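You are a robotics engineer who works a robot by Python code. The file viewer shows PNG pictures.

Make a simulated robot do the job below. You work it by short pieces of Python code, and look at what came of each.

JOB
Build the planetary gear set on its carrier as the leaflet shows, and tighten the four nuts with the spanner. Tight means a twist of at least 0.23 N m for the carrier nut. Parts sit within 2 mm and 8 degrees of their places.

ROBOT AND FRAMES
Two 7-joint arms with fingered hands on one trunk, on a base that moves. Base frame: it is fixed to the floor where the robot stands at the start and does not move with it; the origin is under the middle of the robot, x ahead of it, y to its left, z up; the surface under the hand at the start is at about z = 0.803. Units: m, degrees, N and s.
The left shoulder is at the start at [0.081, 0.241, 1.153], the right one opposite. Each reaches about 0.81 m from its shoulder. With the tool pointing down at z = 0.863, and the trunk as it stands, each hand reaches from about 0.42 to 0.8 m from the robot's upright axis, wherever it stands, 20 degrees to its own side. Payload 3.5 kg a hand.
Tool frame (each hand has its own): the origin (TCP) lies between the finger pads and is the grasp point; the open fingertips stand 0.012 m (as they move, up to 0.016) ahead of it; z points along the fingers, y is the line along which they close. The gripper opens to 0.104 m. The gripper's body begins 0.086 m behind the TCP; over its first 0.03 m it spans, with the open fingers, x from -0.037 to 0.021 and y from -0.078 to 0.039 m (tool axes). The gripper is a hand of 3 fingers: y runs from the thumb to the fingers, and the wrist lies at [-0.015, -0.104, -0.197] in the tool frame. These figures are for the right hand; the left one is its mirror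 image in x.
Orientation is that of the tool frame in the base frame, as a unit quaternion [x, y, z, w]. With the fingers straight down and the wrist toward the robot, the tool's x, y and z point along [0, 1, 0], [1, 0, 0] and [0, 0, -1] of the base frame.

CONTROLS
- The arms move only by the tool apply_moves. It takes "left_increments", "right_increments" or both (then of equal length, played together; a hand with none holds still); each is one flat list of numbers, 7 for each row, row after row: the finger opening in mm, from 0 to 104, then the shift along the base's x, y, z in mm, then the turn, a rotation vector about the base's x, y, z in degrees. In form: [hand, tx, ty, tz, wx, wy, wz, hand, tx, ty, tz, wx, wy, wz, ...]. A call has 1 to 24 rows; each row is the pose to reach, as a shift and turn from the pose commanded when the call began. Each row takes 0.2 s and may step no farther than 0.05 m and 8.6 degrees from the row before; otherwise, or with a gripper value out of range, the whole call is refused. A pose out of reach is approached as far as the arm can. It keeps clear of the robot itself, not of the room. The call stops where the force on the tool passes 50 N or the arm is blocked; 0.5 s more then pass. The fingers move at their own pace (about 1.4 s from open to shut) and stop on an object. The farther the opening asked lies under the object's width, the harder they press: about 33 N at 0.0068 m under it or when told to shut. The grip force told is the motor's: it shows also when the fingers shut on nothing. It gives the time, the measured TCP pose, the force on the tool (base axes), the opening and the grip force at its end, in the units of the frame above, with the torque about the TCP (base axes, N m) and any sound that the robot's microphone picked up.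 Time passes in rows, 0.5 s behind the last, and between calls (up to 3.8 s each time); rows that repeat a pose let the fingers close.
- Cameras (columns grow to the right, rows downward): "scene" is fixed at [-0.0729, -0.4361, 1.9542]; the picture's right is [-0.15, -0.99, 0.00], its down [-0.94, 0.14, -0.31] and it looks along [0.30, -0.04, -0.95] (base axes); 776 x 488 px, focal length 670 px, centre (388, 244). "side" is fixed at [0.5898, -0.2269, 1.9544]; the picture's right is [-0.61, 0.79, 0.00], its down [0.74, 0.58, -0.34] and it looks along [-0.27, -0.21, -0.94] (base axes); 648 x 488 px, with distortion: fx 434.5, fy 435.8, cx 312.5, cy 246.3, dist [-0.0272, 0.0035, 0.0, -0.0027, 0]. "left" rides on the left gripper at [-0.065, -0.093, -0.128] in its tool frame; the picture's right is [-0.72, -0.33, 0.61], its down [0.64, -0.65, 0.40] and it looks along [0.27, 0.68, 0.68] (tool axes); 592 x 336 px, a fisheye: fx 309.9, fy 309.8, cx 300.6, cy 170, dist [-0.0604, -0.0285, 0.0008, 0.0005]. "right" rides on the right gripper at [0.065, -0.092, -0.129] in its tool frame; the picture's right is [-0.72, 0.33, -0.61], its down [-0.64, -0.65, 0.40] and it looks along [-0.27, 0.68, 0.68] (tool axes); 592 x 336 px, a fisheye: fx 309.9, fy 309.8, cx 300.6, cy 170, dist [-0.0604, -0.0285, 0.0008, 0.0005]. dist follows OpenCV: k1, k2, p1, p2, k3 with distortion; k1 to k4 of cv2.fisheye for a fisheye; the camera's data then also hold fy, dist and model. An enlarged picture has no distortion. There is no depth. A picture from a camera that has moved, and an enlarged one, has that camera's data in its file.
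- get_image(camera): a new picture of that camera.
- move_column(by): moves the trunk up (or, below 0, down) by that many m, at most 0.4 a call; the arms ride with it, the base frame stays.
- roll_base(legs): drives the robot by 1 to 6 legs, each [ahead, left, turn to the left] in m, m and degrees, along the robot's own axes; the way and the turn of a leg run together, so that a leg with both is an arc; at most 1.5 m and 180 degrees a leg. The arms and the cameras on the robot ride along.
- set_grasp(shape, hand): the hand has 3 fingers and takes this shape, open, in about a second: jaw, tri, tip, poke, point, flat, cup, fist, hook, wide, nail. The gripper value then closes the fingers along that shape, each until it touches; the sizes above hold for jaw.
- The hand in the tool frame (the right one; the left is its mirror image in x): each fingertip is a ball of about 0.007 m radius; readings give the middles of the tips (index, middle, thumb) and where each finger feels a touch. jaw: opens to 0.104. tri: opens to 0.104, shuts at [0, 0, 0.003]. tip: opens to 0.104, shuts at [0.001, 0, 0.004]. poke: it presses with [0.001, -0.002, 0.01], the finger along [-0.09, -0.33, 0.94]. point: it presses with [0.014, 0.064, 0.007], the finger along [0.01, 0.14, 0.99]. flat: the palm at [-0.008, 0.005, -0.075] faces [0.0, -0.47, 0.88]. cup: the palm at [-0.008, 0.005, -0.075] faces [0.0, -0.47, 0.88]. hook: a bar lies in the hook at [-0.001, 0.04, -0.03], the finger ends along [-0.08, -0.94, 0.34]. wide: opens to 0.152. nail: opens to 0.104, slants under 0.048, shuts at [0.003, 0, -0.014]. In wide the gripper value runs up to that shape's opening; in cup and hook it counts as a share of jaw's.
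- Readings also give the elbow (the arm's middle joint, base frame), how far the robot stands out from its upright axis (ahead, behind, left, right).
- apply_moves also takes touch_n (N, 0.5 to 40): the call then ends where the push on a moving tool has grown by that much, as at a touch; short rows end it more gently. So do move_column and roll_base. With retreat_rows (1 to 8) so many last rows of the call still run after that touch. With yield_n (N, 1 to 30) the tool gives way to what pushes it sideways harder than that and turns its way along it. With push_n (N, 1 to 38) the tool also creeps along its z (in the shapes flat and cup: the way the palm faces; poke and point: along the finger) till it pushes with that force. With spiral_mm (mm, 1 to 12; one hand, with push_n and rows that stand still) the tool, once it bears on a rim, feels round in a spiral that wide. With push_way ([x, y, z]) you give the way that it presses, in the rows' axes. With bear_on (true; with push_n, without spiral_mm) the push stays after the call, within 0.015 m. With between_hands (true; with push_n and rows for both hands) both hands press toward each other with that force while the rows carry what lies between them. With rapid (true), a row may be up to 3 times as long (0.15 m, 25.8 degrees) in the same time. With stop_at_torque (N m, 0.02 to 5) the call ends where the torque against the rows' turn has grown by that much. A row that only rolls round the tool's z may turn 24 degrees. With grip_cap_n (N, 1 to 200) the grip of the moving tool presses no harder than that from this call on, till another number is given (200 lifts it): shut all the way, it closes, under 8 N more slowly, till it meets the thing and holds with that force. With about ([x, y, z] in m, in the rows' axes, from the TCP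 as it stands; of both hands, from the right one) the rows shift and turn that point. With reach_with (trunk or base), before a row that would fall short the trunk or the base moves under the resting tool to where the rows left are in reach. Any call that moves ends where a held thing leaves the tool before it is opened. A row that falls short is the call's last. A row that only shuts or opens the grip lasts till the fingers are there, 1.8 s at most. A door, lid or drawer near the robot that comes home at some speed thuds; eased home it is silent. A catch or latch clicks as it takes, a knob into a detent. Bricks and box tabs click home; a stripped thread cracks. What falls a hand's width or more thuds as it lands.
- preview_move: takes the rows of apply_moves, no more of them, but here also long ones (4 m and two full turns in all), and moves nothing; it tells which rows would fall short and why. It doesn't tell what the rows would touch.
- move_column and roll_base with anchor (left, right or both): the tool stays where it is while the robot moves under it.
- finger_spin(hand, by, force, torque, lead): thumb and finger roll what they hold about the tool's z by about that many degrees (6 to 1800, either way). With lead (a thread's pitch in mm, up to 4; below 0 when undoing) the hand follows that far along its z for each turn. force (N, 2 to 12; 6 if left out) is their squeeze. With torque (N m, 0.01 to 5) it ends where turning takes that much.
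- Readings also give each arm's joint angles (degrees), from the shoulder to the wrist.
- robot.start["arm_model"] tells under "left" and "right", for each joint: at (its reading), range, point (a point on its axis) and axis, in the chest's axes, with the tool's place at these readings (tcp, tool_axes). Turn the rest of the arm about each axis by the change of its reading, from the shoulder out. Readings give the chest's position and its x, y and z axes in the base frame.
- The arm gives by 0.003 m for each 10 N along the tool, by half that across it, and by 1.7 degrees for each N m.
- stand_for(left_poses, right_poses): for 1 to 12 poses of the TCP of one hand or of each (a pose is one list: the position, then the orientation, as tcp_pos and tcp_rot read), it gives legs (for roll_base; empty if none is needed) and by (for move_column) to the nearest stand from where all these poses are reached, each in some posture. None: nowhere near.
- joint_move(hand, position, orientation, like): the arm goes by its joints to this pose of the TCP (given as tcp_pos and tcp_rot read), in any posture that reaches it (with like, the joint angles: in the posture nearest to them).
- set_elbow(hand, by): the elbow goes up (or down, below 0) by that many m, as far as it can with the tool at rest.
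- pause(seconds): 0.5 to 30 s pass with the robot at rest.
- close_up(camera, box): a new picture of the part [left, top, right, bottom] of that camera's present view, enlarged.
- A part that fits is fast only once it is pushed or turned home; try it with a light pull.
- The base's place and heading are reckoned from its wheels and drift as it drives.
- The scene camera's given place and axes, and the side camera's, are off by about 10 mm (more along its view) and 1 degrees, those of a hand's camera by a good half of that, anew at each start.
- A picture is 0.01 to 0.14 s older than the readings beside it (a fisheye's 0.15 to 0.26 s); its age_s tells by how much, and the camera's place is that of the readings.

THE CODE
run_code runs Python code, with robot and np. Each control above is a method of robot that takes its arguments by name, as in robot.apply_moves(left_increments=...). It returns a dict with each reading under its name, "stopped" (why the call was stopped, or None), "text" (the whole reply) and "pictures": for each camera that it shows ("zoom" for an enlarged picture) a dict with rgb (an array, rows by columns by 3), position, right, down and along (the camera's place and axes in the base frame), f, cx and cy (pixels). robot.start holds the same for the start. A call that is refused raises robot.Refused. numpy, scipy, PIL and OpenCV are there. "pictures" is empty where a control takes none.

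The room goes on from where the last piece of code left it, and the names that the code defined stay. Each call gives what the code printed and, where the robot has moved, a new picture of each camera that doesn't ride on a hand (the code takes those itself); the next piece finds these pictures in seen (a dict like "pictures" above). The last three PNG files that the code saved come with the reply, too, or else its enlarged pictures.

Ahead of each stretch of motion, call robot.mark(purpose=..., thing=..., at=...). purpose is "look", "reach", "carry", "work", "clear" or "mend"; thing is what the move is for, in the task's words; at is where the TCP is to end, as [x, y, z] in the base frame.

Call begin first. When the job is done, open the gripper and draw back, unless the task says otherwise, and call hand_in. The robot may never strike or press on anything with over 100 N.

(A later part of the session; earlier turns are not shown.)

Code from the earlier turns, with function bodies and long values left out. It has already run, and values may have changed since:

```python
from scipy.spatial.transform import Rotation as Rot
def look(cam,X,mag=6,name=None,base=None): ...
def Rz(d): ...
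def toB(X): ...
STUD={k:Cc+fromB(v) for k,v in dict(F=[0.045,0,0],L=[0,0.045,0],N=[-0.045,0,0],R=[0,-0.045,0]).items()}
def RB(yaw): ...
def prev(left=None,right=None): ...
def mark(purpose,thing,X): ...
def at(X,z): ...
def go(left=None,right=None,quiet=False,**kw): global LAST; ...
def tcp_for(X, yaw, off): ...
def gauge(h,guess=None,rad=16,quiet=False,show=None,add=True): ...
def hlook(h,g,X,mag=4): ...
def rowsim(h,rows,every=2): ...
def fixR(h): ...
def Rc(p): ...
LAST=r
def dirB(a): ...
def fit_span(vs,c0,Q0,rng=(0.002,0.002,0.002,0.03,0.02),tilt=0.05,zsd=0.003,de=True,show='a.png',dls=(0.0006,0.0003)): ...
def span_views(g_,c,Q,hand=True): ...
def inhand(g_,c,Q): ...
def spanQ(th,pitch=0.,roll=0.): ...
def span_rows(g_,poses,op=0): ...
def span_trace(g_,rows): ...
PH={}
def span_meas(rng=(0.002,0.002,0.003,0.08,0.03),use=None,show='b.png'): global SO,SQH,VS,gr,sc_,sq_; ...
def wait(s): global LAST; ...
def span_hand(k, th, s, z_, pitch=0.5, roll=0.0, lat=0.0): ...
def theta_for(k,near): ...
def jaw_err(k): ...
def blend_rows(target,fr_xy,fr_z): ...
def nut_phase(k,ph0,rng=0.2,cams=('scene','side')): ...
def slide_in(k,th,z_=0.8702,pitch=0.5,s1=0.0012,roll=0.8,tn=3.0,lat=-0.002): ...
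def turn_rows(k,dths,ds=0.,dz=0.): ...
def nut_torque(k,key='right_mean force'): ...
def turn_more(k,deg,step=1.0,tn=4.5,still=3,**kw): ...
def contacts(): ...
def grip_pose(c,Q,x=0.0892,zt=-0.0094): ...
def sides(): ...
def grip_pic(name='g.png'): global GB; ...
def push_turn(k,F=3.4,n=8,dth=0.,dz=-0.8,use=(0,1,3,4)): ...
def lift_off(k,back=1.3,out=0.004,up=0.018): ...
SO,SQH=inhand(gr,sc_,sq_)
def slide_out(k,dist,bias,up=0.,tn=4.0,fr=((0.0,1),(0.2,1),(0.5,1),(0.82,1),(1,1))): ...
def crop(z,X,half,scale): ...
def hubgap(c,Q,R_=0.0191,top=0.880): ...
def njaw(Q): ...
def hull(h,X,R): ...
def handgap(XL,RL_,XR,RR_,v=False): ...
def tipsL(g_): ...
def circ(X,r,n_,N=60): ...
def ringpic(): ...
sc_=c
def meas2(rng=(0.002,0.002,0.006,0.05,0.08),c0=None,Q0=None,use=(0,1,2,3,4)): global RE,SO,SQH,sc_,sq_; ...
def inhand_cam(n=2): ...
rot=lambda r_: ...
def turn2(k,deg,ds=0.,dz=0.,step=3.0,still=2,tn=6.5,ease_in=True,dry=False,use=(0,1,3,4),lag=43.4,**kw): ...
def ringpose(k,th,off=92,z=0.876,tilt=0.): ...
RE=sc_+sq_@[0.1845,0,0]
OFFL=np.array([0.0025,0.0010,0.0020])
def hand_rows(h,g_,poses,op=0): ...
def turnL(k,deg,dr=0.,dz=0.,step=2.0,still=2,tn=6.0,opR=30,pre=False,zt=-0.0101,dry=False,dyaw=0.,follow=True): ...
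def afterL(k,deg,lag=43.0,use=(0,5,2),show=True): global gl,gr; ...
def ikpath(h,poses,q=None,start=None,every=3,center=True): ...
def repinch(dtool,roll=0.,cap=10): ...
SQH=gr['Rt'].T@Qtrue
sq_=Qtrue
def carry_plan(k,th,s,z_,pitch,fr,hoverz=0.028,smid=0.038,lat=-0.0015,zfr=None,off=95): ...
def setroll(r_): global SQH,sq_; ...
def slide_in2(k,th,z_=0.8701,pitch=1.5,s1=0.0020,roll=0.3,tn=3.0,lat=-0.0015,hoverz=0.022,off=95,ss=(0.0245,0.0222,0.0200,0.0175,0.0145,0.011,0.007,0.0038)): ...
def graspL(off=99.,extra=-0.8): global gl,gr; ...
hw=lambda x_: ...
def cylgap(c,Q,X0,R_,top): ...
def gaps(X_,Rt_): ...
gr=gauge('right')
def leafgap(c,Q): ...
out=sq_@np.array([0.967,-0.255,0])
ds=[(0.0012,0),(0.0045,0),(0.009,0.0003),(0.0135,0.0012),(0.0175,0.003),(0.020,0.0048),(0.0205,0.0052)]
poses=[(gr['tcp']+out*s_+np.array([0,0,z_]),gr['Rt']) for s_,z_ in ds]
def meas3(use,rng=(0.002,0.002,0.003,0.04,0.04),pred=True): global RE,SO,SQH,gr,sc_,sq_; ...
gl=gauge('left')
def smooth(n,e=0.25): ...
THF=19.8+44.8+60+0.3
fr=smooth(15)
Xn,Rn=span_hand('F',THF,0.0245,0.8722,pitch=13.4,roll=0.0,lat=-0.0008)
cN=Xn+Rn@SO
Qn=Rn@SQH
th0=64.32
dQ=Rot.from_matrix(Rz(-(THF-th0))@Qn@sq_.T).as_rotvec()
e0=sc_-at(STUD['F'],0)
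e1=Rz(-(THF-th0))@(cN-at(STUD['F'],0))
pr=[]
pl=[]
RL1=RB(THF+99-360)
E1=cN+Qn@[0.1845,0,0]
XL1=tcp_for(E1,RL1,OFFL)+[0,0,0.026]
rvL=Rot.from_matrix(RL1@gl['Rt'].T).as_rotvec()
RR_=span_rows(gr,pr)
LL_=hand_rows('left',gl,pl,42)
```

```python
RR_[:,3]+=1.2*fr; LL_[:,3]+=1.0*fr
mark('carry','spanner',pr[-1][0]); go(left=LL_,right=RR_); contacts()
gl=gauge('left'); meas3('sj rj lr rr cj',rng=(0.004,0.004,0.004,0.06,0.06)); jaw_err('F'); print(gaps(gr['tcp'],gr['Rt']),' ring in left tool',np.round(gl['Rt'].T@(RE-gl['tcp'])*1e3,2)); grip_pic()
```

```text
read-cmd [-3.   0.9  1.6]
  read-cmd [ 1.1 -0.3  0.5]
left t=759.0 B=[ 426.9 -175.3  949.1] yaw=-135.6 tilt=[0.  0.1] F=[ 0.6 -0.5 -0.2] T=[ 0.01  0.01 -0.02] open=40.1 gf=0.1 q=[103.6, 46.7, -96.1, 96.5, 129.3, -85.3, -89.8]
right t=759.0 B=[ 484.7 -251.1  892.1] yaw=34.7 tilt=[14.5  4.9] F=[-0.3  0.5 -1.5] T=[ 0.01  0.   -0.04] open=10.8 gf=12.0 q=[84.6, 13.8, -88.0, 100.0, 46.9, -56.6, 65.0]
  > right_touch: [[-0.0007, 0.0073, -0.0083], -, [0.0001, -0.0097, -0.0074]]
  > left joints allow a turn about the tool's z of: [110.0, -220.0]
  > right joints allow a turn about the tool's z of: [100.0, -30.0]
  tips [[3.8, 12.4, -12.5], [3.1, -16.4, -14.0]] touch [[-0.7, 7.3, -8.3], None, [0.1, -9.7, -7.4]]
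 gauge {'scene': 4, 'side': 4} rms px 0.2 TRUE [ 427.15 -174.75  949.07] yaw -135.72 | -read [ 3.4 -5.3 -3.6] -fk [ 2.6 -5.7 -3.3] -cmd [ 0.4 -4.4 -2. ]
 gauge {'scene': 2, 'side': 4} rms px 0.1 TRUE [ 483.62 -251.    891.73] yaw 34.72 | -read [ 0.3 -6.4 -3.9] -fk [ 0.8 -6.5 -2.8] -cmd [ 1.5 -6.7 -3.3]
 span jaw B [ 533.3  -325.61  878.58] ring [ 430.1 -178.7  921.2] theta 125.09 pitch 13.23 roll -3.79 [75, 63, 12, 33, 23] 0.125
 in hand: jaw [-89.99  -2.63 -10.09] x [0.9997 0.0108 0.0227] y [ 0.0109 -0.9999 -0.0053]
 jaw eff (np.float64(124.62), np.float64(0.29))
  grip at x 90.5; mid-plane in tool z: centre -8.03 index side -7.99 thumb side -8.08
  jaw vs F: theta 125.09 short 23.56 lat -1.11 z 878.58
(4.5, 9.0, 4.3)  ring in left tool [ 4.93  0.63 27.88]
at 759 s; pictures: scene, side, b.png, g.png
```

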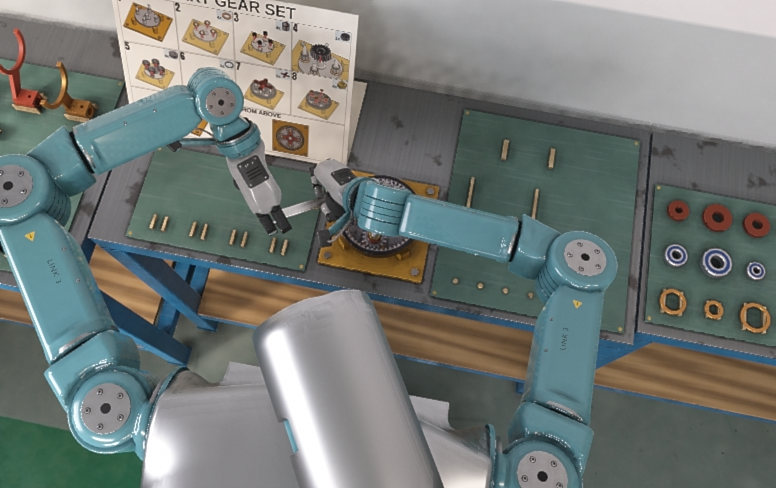

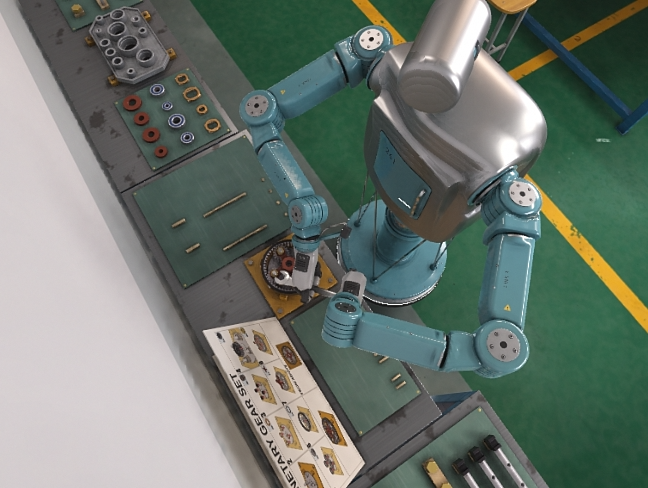

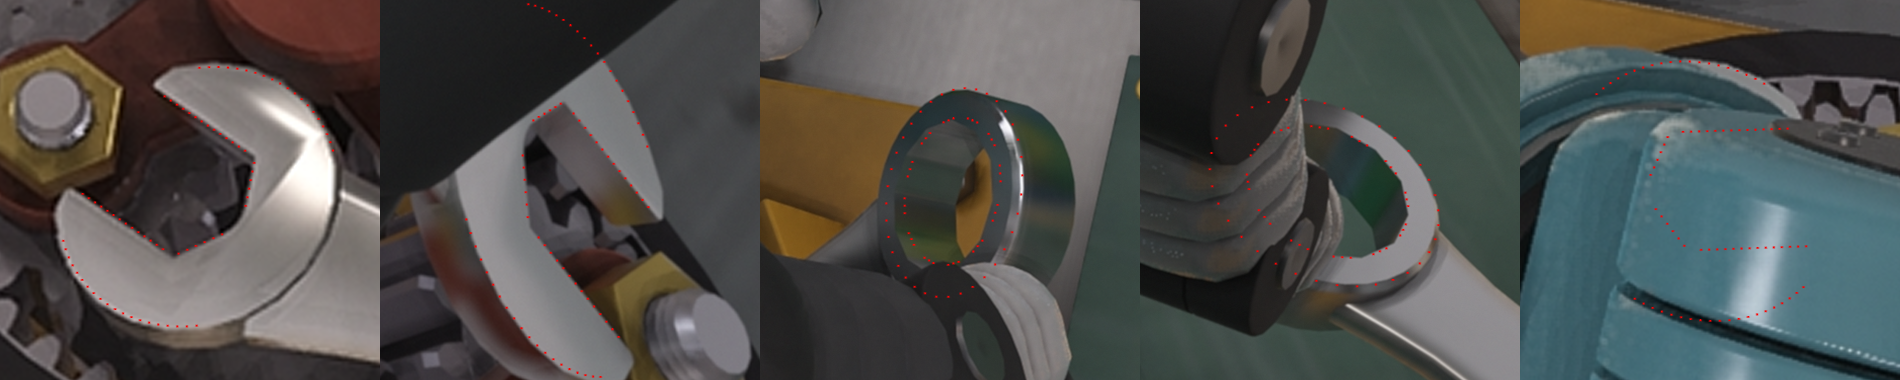

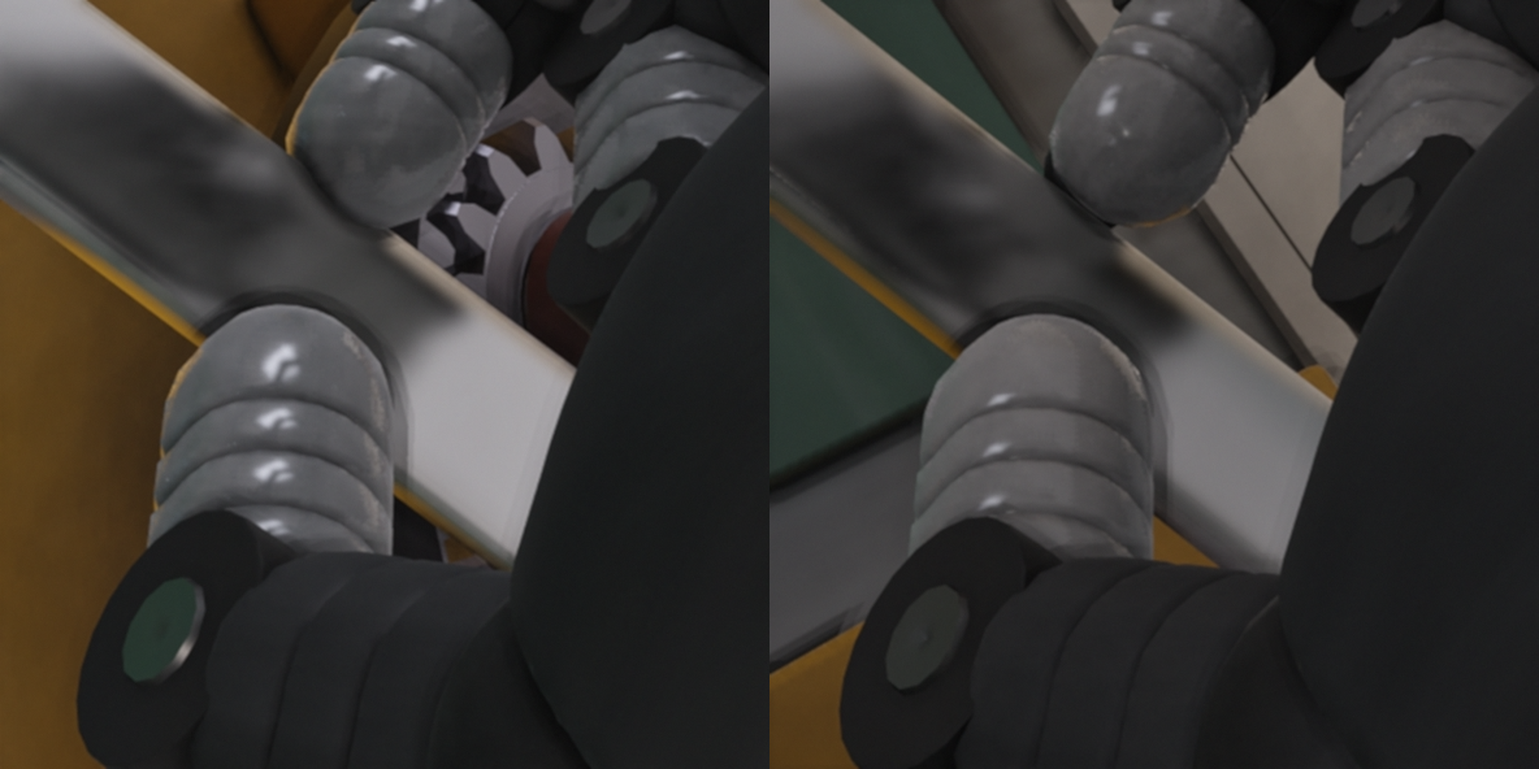

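```python
meas3('sj rj lr rr',rng=(0.002,0.002,0.003,0.03,0.04),pred=False); th,s0,lat0=jaw_err('F'); ph=nut_phase('F',19.8,0.1); print(' ring in left tool',np.round(gl['Rt'].T@(RE-gl['tcp'])*1e3,2))
THF=ph+104.8
ss=[0.0225,0.0205,0.0180,0.0150,0.0115,0.0075,0.0040,0.0020]; dzs=[1.4,0.5,0.1,0,0,0,0,0]
poses=[];pl=[]
for s_,dz_ in zip(ss,dzs):
    X_,Rt_=span_hand('F',THF+0.1,s_,0.8708+dz_/1e3,13.7,0.0,-0.0010*np.clip((s_-0.004)/0.011,0.15,1)); poses.append((X_,Rt_))
    E_=X_+Rt_@(SO+SQH@[0.1845,0,0]); RLn=RB(THF+99.4-360); pl.append((tcp_for(E_,RLn,OFFL)+[0,0,0.022],RLn))
    print(np.round(toB(X_+Rt_@SO)*1e3,1),gaps(X_,Rt_),handgap(*pl[-1],X_,Rt_))
R_=span_rows(gr,poses); print(np.round(R_,1))
```

```text
span jaw B [ 533.27 -325.58  878.63] ring [ 429.7 -179.1  921.6] theta 125.26 pitch 13.35 roll -3.84 [72, 63, 15, 34] 0.105
 in hand: jaw [-89.94  -2.63 -10.13] x [0.9998 0.0081 0.0203] y [ 0.0082 -1.     -0.0052]
 jaw eff (np.float64(124.78), np.float64(0.31))
  grip at x 90.5; mid-plane in tool z: centre -8.29 index side -8.24 thumb side -8.33
  jaw vs F: theta 125.26 short 23.59 lat -1.05 z 878.63
 nut F [-0.13  0.1  -5.79] phase 20.13 ([10, 54], 0.08)
 ring in left tool [ 4.9   1.17 27.44]
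[ 534.  -327.2  877.5] (3.8, 8.4, 4.0) 32
[ 534.7 -329.   876.2] (3.0, 7.4, 3.6) 32
[ 535.5 -331.3  875.2] (2.5, 7.0, 3.3) 32
[ 536.5 -334.   874.4] (2.3, 6.8, 3.1) 32
[ 538.  -337.1  873.5] (2.1, 6.8, 3.4) 32
[ 539.7 -340.6  872.6] (2.2, 6.7, 4.1) 32
[ 541.  -343.7  871.7] (2.0, 6.7, 4.9) 32
[ 541.7 -345.5  871.3] (2.1, 6.7, 5.4) 32
[[  0.   -0.2  -1.7  -1.5  -0.3   0.3   0.3]
 [  0.   -0.2  -3.7  -2.9  -0.3   0.3   0.3]
 [  0.   -0.1  -6.1  -3.9  -0.3   0.3   0.3]
 [  0.   -0.1  -9.   -4.7  -0.3   0.3   0.3]
 [  0.    0.2 -12.4  -5.5  -0.3   0.3   0.3]
 [  0.    0.7 -16.3  -6.4  -0.3   0.3   0.3]
 [  0.    0.9 -19.7  -7.3  -0.3   0.3   0.3]
 [  0.    0.9 -21.6  -7.8  -0.3   0.3   0.3]]
at 759 s; pictures: b.png
```

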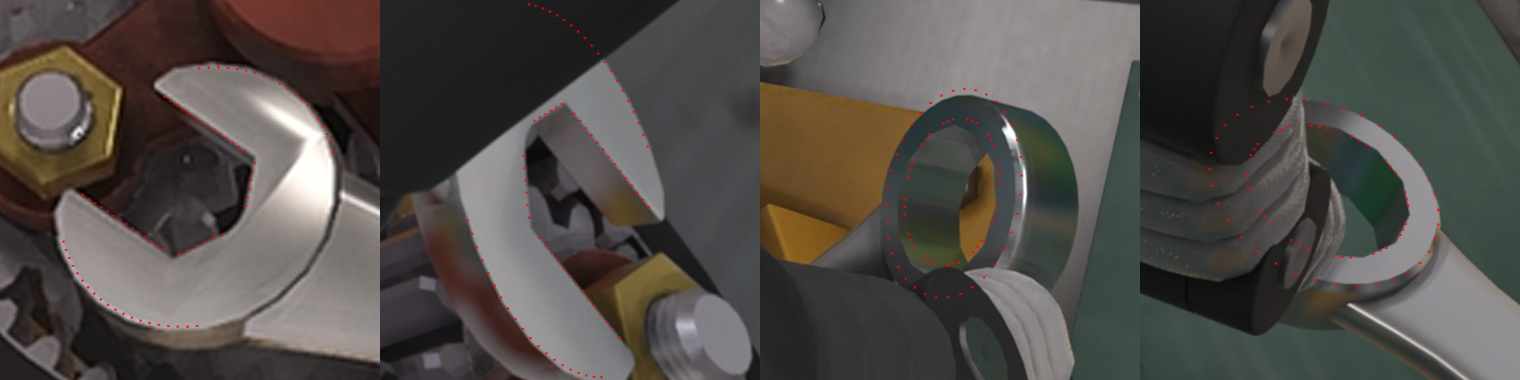

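```python
poses=[];pl=[]
for s_,dz_ in zip(ss,dzs):
    X_,Rt_=span_hand('F',THF+0.1,s_,0.8708+dz_/1e3,13.7,0.0,-0.0013*np.clip((s_-0.004)/0.011,0.15,1)); poses.append((X_,Rt_))
    E_=X_+Rt_@(SO+SQH@[0.1845,0,0]); RLn=RB(THF+99.4-360); pl.append((tcp_for(E_,RLn,OFFL)+[0,0,0.022],RLn))
R_=span_rows(gr,poses); R_=np.vstack([R_,R_[-1:]])
mark('work','spanner',poses[-1][0]); go(right=R_,left=hand_rows('left',gl,pl,42),touch_n=3.0); contacts()
if LAST['stopped']: fixR('right'); fixR('left')
gl=gauge('left'); meas3('sj rj lr rr cj',rng=(0.004,0.004,0.004,0.06,0.06)); jaw_err('F'); print(gaps(gr['tcp'],gr['Rt']),' ring in left tool',np.round(gl['Rt'].T@(RE-gl['tcp'])*1e3,2)); grip_pic()
```

```text
read-cmd [-1.6  1.5  1.4]
  read-cmd [-0.  -0.8 -0.5]
left t=761.1 B=[ 437.6 -196.7  937.4] yaw=-135.6 tilt=[0.  0.1] F=[-0.4  0.7 -0.4] T=[ 0.02 -0.02  0.  ] open=40.1 gf=0.1 q=[102.2, 42.1, -97.3, 93.0, 128.9, -83.0, -90.1]
right t=761.1 B=[ 491.6 -271.7  883.3] yaw=35.0 tilt=[14.1  5.2] F=[-0.9  1.2 -0.9] T=[0.01 0.   0.02] open=10.7 gf=11.6 q=[83.6, 17.1, -88.3, 100.2, 48.1, -54.3, 62.0]
  > right_touch: [[-0.0012, 0.0075, -0.0079], -, [-0.001, -0.0095, -0.0071]]
  > left joints allow a turn about the tool's z of: [110.0, -220.0]
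  > right joints allow a turn about the tool's z of: [100.0, -30.0]
  tips [[4.6, 11.7, -13.4], [2.4, -15.9, -14.3]] touch [[-1.2, 7.5, -7.9], None, [-1.0, -9.5, -7.1]]
 gauge {'scene': 4, 'side': 4} rms px 0.13 TRUE [ 437.87 -196.58  936.31] yaw -135.66 | -read [ 3.3 -5.6 -4.6] -fk [ 2.8 -5.8 -4.3] -cmd [ 1.7 -4.1 -3.2]
 gauge {'scene': 3, 'side': 4} rms px 0.09 TRUE [ 491.57 -271.76  883.57] yaw 35.01 | -read [ 1.3 -6.6 -3.2] -fk [ 1.2 -7.2 -3.5] -cmd [ 1.3 -7.4 -3.7]
 span jaw B [ 541.78 -346.21  871.21] ring [ 437.4 -199.5  911.5] theta 125.44 pitch 12.50 roll -4.98 [58, 53, 50, 20, 12] 0.092
 in hand: jaw [-89.99  -2.41 -10.63] x [0.9994 0.0072 0.033 ] y [ 0.0065 -0.9997  0.0225]
 jaw eff (np.float64(124.71), np.float64(1.63))
  grip at x 90.5; mid-plane in tool z: centre -7.64 index side -7.83 thumb side -7.45
  jaw vs F: theta 125.44 short 1.29 lat -0.28 z 871.21
(1.2, 5.9, 5.5)  ring in left tool [ 1.77  2.37 24.85]
at 761 s; pictures: scene, side, b.png, g.png
```

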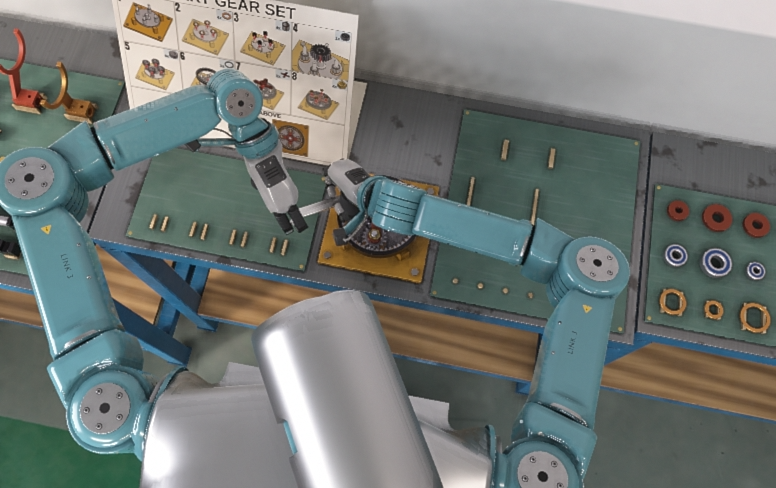

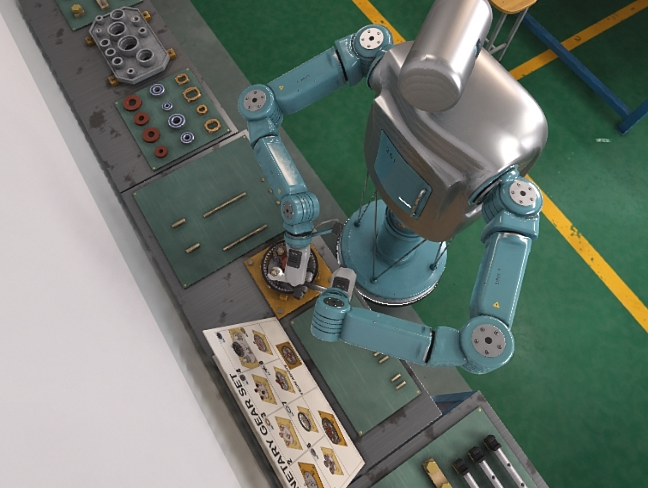

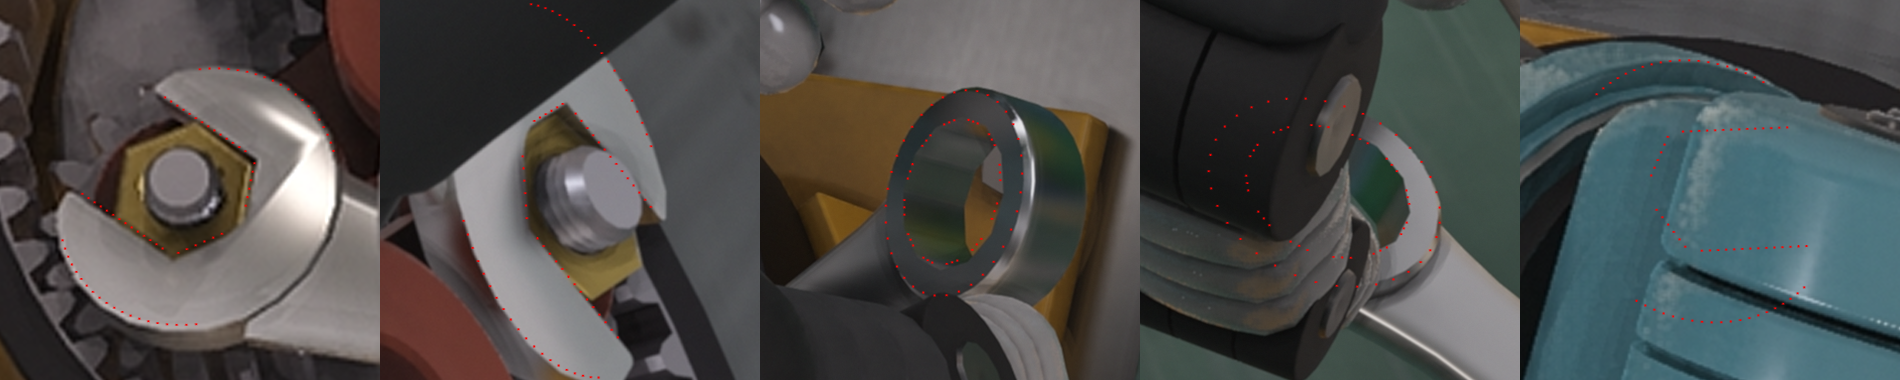

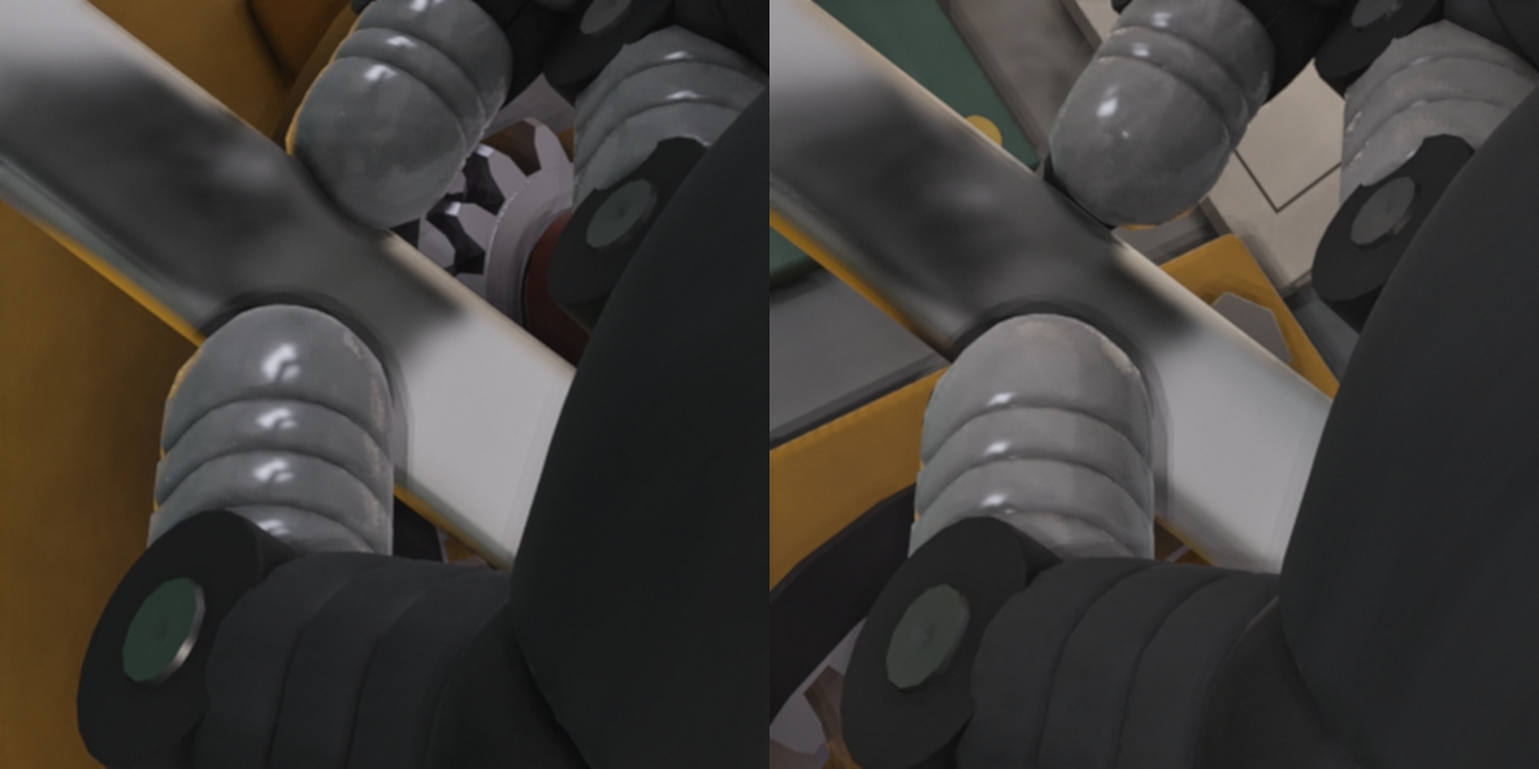

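```python
graspL(99.)
jaw_err('F'); print(gaps(gr['tcp'],gr['Rt']))
```

```text
read-cmd [ 0.3  0.7 -0.5]
left t=763.2 B=[ 437.9 -197.8  911.7] yaw=-135.6 tilt=[0.  0.1] F=[-0.2 -1.1  0.3] T=[ 0.01 -0.03  0.02] open=22.9 gf=5.7 q=[99.4, 41.8, -97.8, 92.8, 126.9, -81.0, -91.2]
  > left_touch: [[-0.0043, 0.0114, 0.004], [0.0076, 0.0129, 0.0031], [-0.0004, -0.0127, 0.0027]]
  > right_touch: [[-0.0014, 0.0068, -0.0064], -, [-0.0009, -0.0102, -0.0074]]
  > left joints allow a turn about the tool's z of: [110.0, -220.0]
  tips [[4.6, 11.7, -13.4], [2.4, -15.9, -14.3]] touch [[-1.4, 6.8, -6.4], None, [-0.9, -10.2, -7.4]]
[[-0.0056, 0.0168, 0.0042], [0.01, 0.0181, 0.0037], [0.0005, -0.0191, 0.0033]] [0.8, 1.7, -2.0]
 gauge {'scene': 4, 'side': 4} rms px 0.14 TRUE [ 436.93 -197.64  912.74] yaw -135.62 | -read [ 2.  -5.5 -2.6] -fk [ 2.9 -5.4 -3.6] -cmd [ 2.3 -4.7 -3.1]
 gauge {'scene': 2, 'side': 4} rms px 0.1 TRUE [ 491.88 -271.58  883.52] yaw 34.97 | -read [ 1.4 -6.5 -3.4] -fk [ 0.3 -6.2 -3.8] -cmd [ 1.6 -7.2 -3.8]
 span jaw B [ 542.09 -346.57  871.22] ring [ 438.  -199.4  910.7] theta 125.27 pitch 12.26 roll -4.95 [68, 56, 41, 19] 0.138
 in hand: jaw [-90.4   -2.65 -10.7 ] x [0.9993 0.0092 0.0362] y [ 0.0085 -0.9997  0.0219]
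 ring in left tool [2.03 0.47 2.05] jaw eff (np.float64(124.56), np.float64(1.66))
  grip at x 91.0; mid-plane in tool z: centre -7.41 index side -7.60 thumb side -7.22
  jaw vs F: theta 125.27 short 0.85 lat -0.12 z 871.22
(1.0, 5.9, 5.8)
at 763 s; pictures: scene, side, b.png
```

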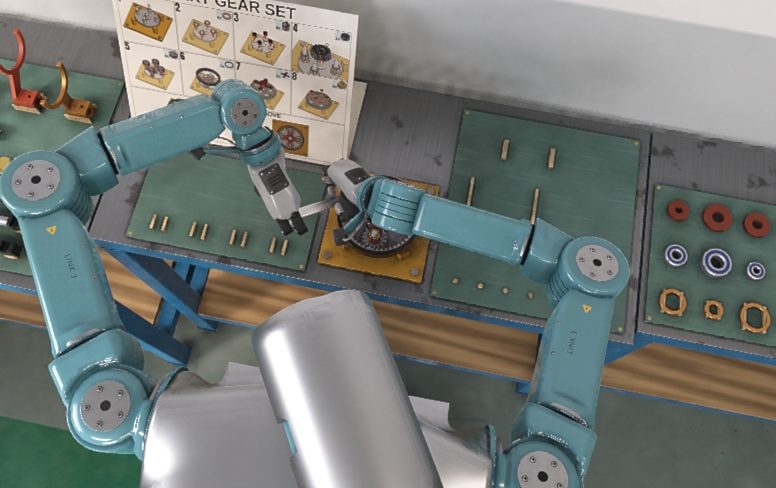

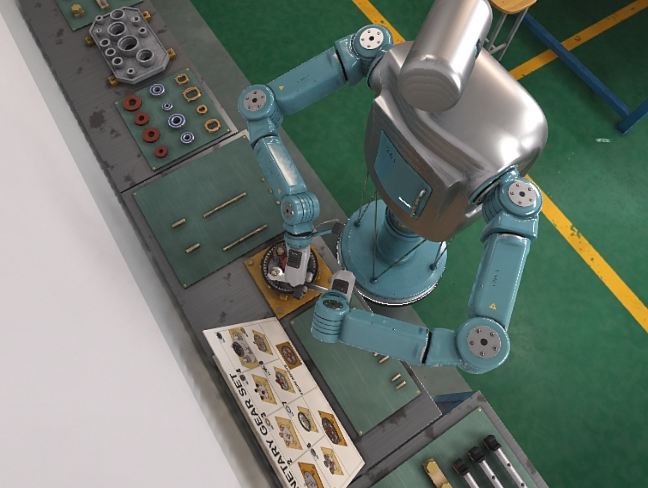

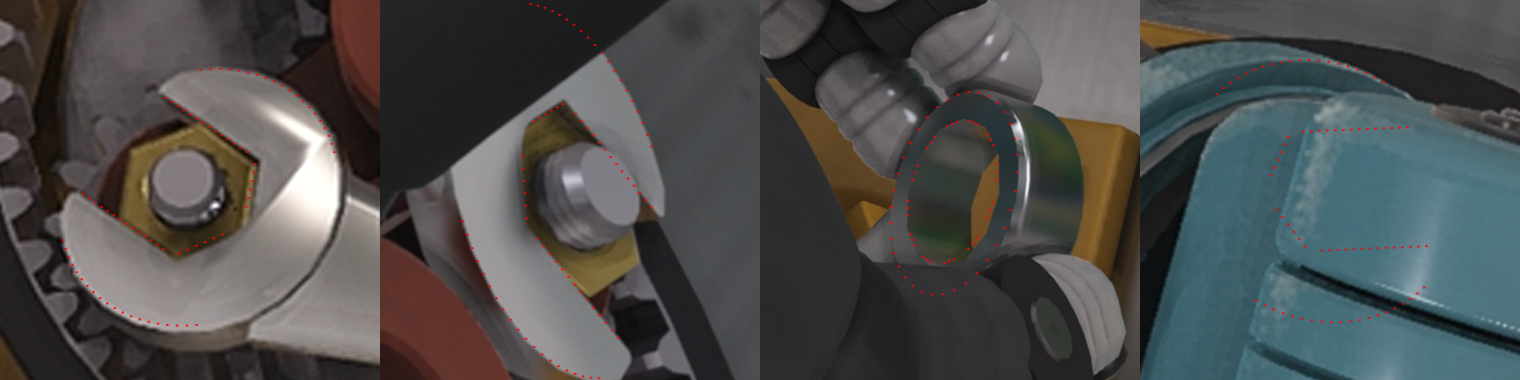

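```python
def turnL(k,deg,dr=0.,dz=0.,step=2.0,still=2,tn=6.0,opR=30,pre=False,zt=-0.0101,dry=False,droll=0.,x=0.0888):
    th,s,lat=jaw_err(k); n=int(np.ceil(abs(deg)/step)); a=deg*np.arange(1,n+1)/n; a=np.r_[a[0]*0.4,a]
    XR,RR=grip_pose(sc_,sq_@Rot.from_euler('x',droll,degrees=True).as_matrix(),x=x,zt=zt); rvR=Rot.from_matrix(RR@gr['Rt'].T).as_rotvec()
    pl=[];pr=[]
    for i,x_ in enumerate(a):
        b=min(1,(i+1)/4); Q=Rz(-x_)
        pl.append((STUD[k]+Q@(gl['tcp']-STUD[k]+dr*b*dirB(th))+[0,0,dz*x_/deg],Q@gl['Rt']))
        pr.append((STUD[k]+Q@(gr['tcp']+(XR-gr['tcp'])*b-STUD[k])+[0,0,0.48*dz*x_/deg],Q@Rot.from_rotvec(rvR*b).as_matrix()@gr['Rt']))
    L=hand_rows('left',gl,pl); R_=hand_rows('right',gr,pr,opR)
    L=np.vstack([L]+[L[-1:]]*still); R_=np.vstack([R_]+[R_[-1:]]*still)
    R_[-(still+2):,0]=20
    if pre: L=np.vstack([np.zeros((1,7)),L]); R_=np.vstack([[opR,0,0,0,0,0,0],R_])
    if dry: rowsim('left',L,5); rowsim('right',R_,5); prev(left=L,right=R_); return
    mark('work','nut',pl[-1][0]); go(left=L,right=R_,touch_n=tn)
    if LAST['stopped']: fixR('left'); fixR('right')
    return a[-1]
a=turnL('F',27,pre=True,droll=-1.0,step=2.3,x=0.0900,zt=-0.0103,still=4,dz=0.0005)
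ph=afterL('F',27,use=(0,5,2,1))
print('past finger-tight',(PH['F']-ph)%60+60)
```

```text
jaw vs F: theta 125.27 short 0.85 lat -0.12 z 871.22
  read-cmd [-0.9  1.   1.8]
  read-cmd [ 0.9 -1.3 -2.1]
left t=768.8 B=[ 516.2 -165.9  914.6] yaw=-162.7 tilt=[-0.2 -0.1] F=[-1.5 -2.4 -1.7] T=[-0.02 -0.02  0.03] open=19.1 gf=7.9 q=[99.3, 23.3, -98.4, 56.0, 122.8, -106.8, -128.9]
right t=768.8 B=[ 532.3 -258.2  878.9] yaw=7.1 tilt=[13.1 -3.6] F=[-0.2 -0.1 -0.2] T=[0. 0. 0.] open=20.3 gf=0.0 q=[81.5, 5.9, -86.7, 92.7, 31.3, -74.8, 88.4]
  > left_touch: [[-0.0046, 0.0108, 0.0036], [0.0078, 0.0126, 0.0032], [-0.0016, -0.013, 0.0027]]
  > left joints allow a turn about the tool's z of: [50.0, -280.0]
  > right joints allow a turn about the tool's z of: [80.0, -50.0]
 gauge {'scene': 4, 'side': 4} rms px 0.19 TRUE [ 516.2  -166.02  914.55] yaw -162.72 | -read [ 2.8 -6.5 -3.7] -fk [ 2.9 -4.6 -3.8] -cmd [ 1.9 -5.5 -1.8]
 gauge {'scene': 4, 'side': 4} rms px 0.21 TRUE [ 532.4  -257.25  880.07] yaw 7.11 | -read [ 0.9 -5.4 -2.5] -fk [ 0.7 -5.3 -4.4] -cmd [ 1.9 -6.8 -4.6]
 span jaw B [ 542.76 -346.06  871.02] ring [ 515.1 -168.2  911.6] theta 98.85 pitch 12.60 roll -3.94 [61, 48, 36, 58] 0.099
 in hand: jaw [-89.22  -1.52 -10.66] x [ 0.9999 -0.0097 -0.005 ] y [-0.0098 -0.9997 -0.0238]
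 ring in left tool [1.76 1.72 2.94] jaw eff (np.float64(98.36), np.float64(0.6))
  grip at x 89.7; mid-plane in tool z: centre -11.11 index side -10.90 thumb side -11.31
  jaw vs F: theta 98.85 short 1.28 lat 0.13 z 871.02
 nut F [ 0.03 -0.02 -6.39] phase -3.78 ([36, 48], 0.087)
  pinch [ -0.43  -2.38 -11.1 ] [[-0.0056, 0.0168, 0.0042], [0.0112, 0.0168, 0.0034], [0.0003, -0.0179, 0.004]]
  left mean tang 2.05 radial -0.71 z -0.79; r x F 0.372 T 0.03; last tang 1.82; right mean [-0.25, 0.03, -0.19]
past finger-tight 84.28220799514222
at 769 s; pictures: scene, side, b.png
```

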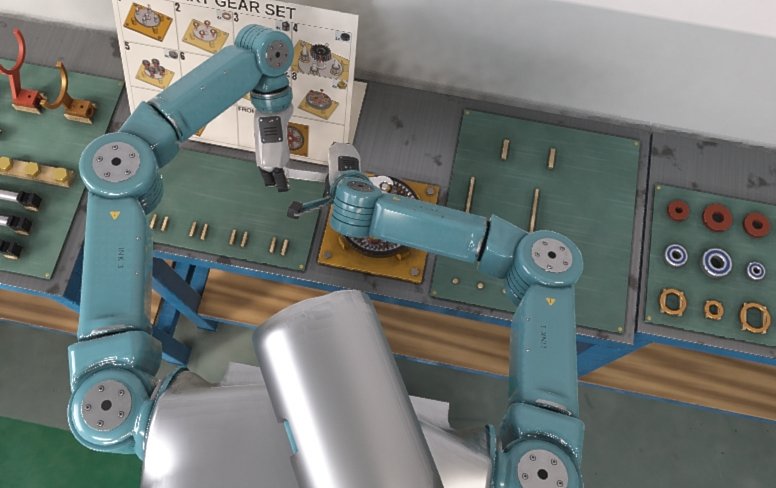

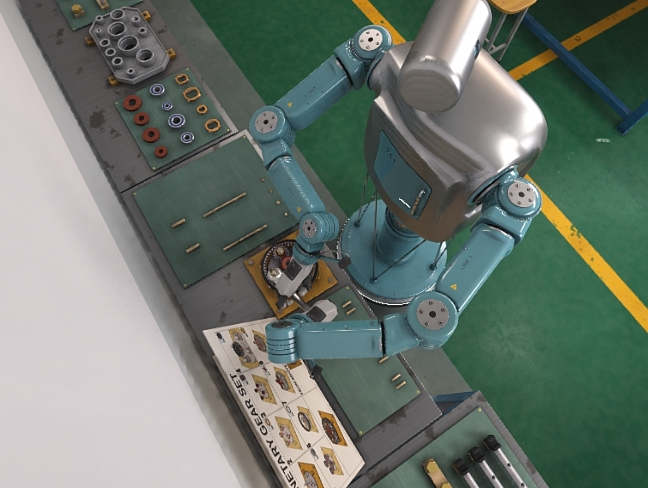

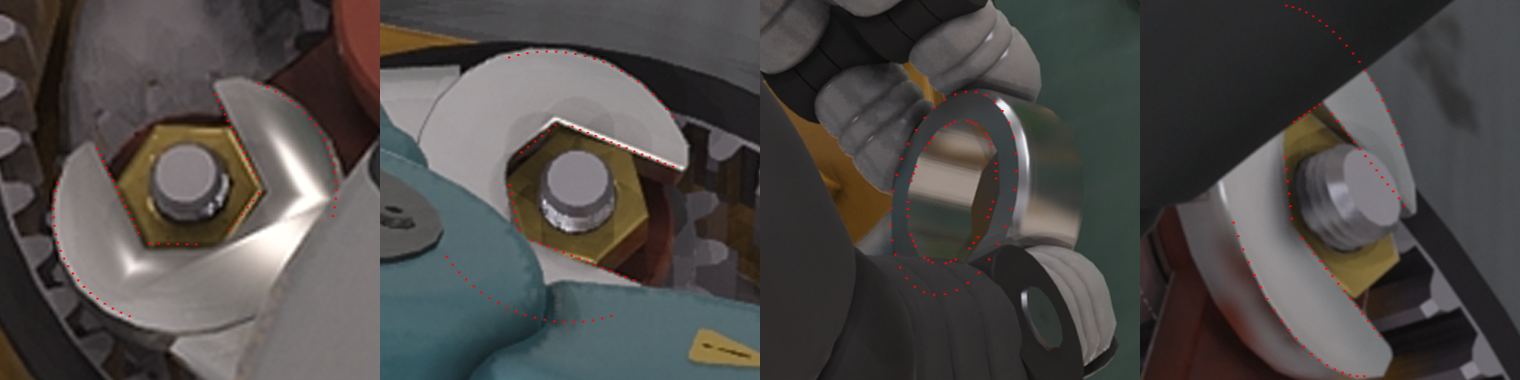

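```python
PHT={'F':ph}
k='F'; pl=[];pr=[]
for f in (0.4,0.85,1.0,1.0):
    Q=Rz(3.0*f); pl.append((STUD[k]+Q@(gl['tcp']-STUD[k]),Q@gl['Rt']))
    Q=Rz(2.6*f); pr.append((STUD[k]+Q@(gr['tcp']+gr['Rt']@np.array([0,-0.0012,-0.0005])*f-STUD[k]),Q@gr['Rt']))
mark('work','spanner',pl[-1][0]); go(left=hand_rows('left',gl,pl),right=hand_rows('right',gr,pr,20))
ph=afterL('F',-2.6,lag=104.8,use=(0,5,2,1)); print('aligned',ph+104.8)
```

```text
read-cmd [-0.4  1.6  0.4]
  read-cmd [ 0.7 -0.7 -0.3]
left t=769.6 B=[ 507.2 -166.9  913.2] yaw=-159.7 tilt=[-0.1 -0.2] F=[0.2 0.3 1.1] T=[0.01 0.01 0.02] open=19.1 gf=7.4 q=[99.2, 26.3, -97.6, 61.6, 123.6, -104.0, -123.7]
right t=769.6 B=[ 526.8 -258.4  881.1] yaw=9.7 tilt=[13. -3.] F=[ 0.4 -0.1 -0.6] T=[-0.03 -0.01 -0.02] open=20.3 gf=0.0 q=[81.5, 7.2, -86.8, 94.6, 31.9, -73.7, 86.7]
  > left_touch: [[-0.0049, 0.0101, 0.0041], [0.0073, 0.0132, 0.0034], [-0.0014, -0.0128, 0.0022]]
  > left joints allow a turn about the tool's z of: [60.0, -270.0]
  > right joints allow a turn about the tool's z of: [80.0, -50.0]
 gauge {'scene': 4, 'side': 4} rms px 0.21 TRUE [ 506.59 -168.31  914.28] yaw -159.72 | -read [ 2.2 -7.7 -2.5] -fk [ 2.7 -4.7 -3.9] -cmd [ 1.8 -6.1 -2.1]
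 gauge {'scene': 4, 'side': 4} rms px 0.2 TRUE [ 526.46 -258.58  881.53] yaw 9.68 | -read [ 0.5 -6.6 -3.3] -fk [ 1.  -4.8 -3.2] -cmd [ 1.2 -7.3 -3.5]
 span jaw B [ 542.86 -345.53  870.59] ring [ 506.3 -169.5  912.1] theta 101.73 pitch 12.89 roll -2.63 [62, 53, 39, 31] 0.146
 in hand: jaw [-88.77   0.58  -8.24] x [ 0.9998 -0.0148 -0.0126] y [-0.0154 -0.9987 -0.0477]
 ring in left tool [1.03 0.69 2.17] jaw eff (np.float64(101.54), np.float64(-0.74))
  grip at x 89.3; mid-plane in tool z: centre -9.37 index side -8.96 thumb side -9.77
  jaw vs F: theta 101.73 short 1.81 lat 0.26 z 870.59
 nut F [ 0.07 -0.07 -6.34] phase -2.77 ([37, 48], 0.1)
  pinch [ 0.01 -0.74 -9.36] [[-0.0056, 0.0156, 0.0033], [0.0108, 0.0158, 0.0039], [-0.0001, -0.0197, 0.002]]
aligned 102.03044735847386
at 770 s; pictures: scene, side, b.png
```

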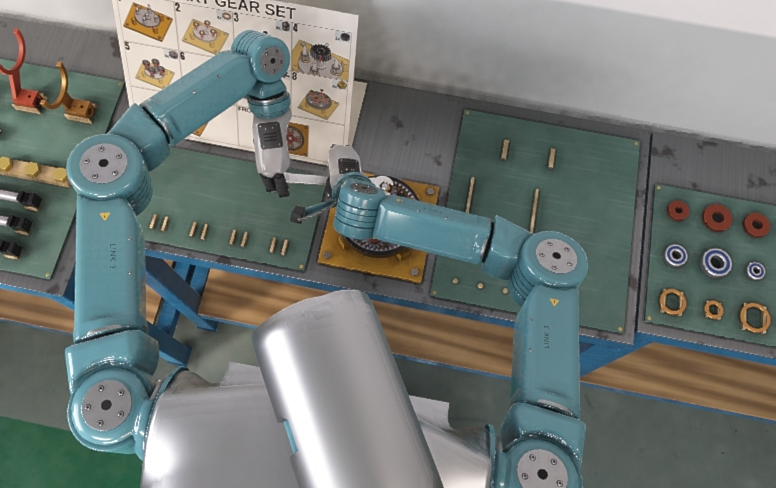

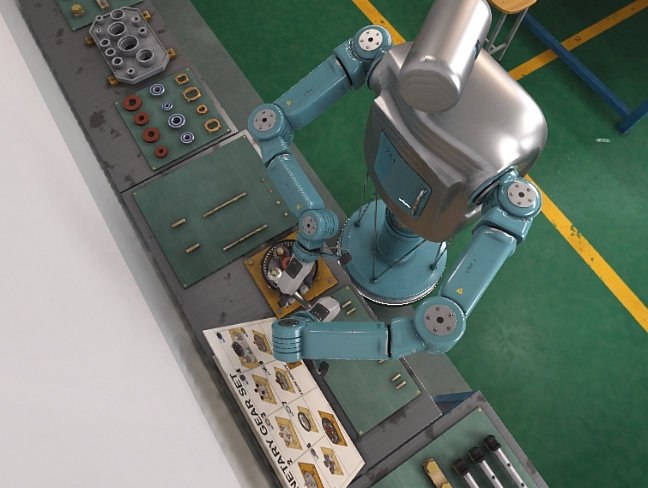

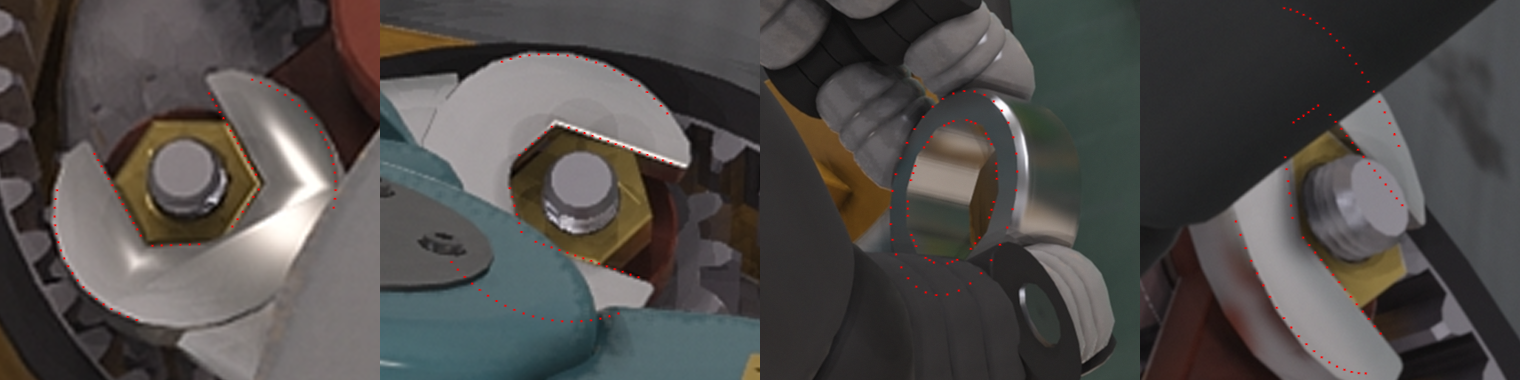

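```python
for u in ('sj cj lr rj','sj cj lr cr','sj cj lr rj rr'):
    gl=gauge('left',quiet=True); gr=gauge('right',quiet=True)
    meas3(u,rng=(0.002,0.002,0.002,0.02,0.06),pred=False); print('  pinch',np.round((SO+SQH@[0.0888,0,0])*1e3,2))
nut_phase('F',-3.3,0.08); grip_pic()
```

```text
span jaw B [ 542.67 -345.46  870.78] ring [ 506.4 -169.4  912.3] theta 101.64 pitch 12.90 roll -2.69 [64, 50, 40, 30] 0.115
 in hand: jaw [-88.64   0.42  -8.42] x [ 0.9998 -0.0132 -0.0126] y [-0.0137 -0.9988 -0.0462]
 jaw eff (np.float64(101.43), np.float64(-0.69))
  grip at x 89.2; mid-plane in tool z: centre -9.54 index side -9.14 thumb side -9.93
  pinch [ 0.15 -0.75 -9.53]
 span jaw B [ 542.58 -346.02  870.77] ring [ 506.1 -169.8  911.6] theta 101.71 pitch 12.69 roll -1.00 [71, 41, 46, 20] 0.163
 in hand: jaw [-89.2    0.18  -8.53] x [ 0.9999 -0.0146 -0.0087] y [-0.0152 -0.9969 -0.077 ]
 jaw eff (np.float64(101.87), np.float64(-2.27))
  grip at x 89.7; mid-plane in tool z: centre -9.31 index side -8.66 thumb side -9.97
  pinch [-0.41 -1.12 -9.31]
 span jaw B [ 542.72 -345.51  870.79] ring [ 506.4 -169.4  912.1] theta 101.66 pitch 12.83 roll -2.59 [59, 48, 41, 29, 15] 0.112
 in hand: jaw [-88.73   0.41  -8.42] x [ 0.9998 -0.0135 -0.0112] y [-0.014  -0.9987 -0.0484]
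 jaw eff (np.float64(101.47), np.float64(-0.76))
  grip at x 89.2; mid-plane in tool z: centre -9.42 index side -9.01 thumb side -9.83
  pinch [ 0.05 -0.79 -9.41]
 nut F [ 0.06 -0.07 -6.35] phase -2.96 ([36, 48], 0.116)
at 770 s; pictures: b.png, g.png
```

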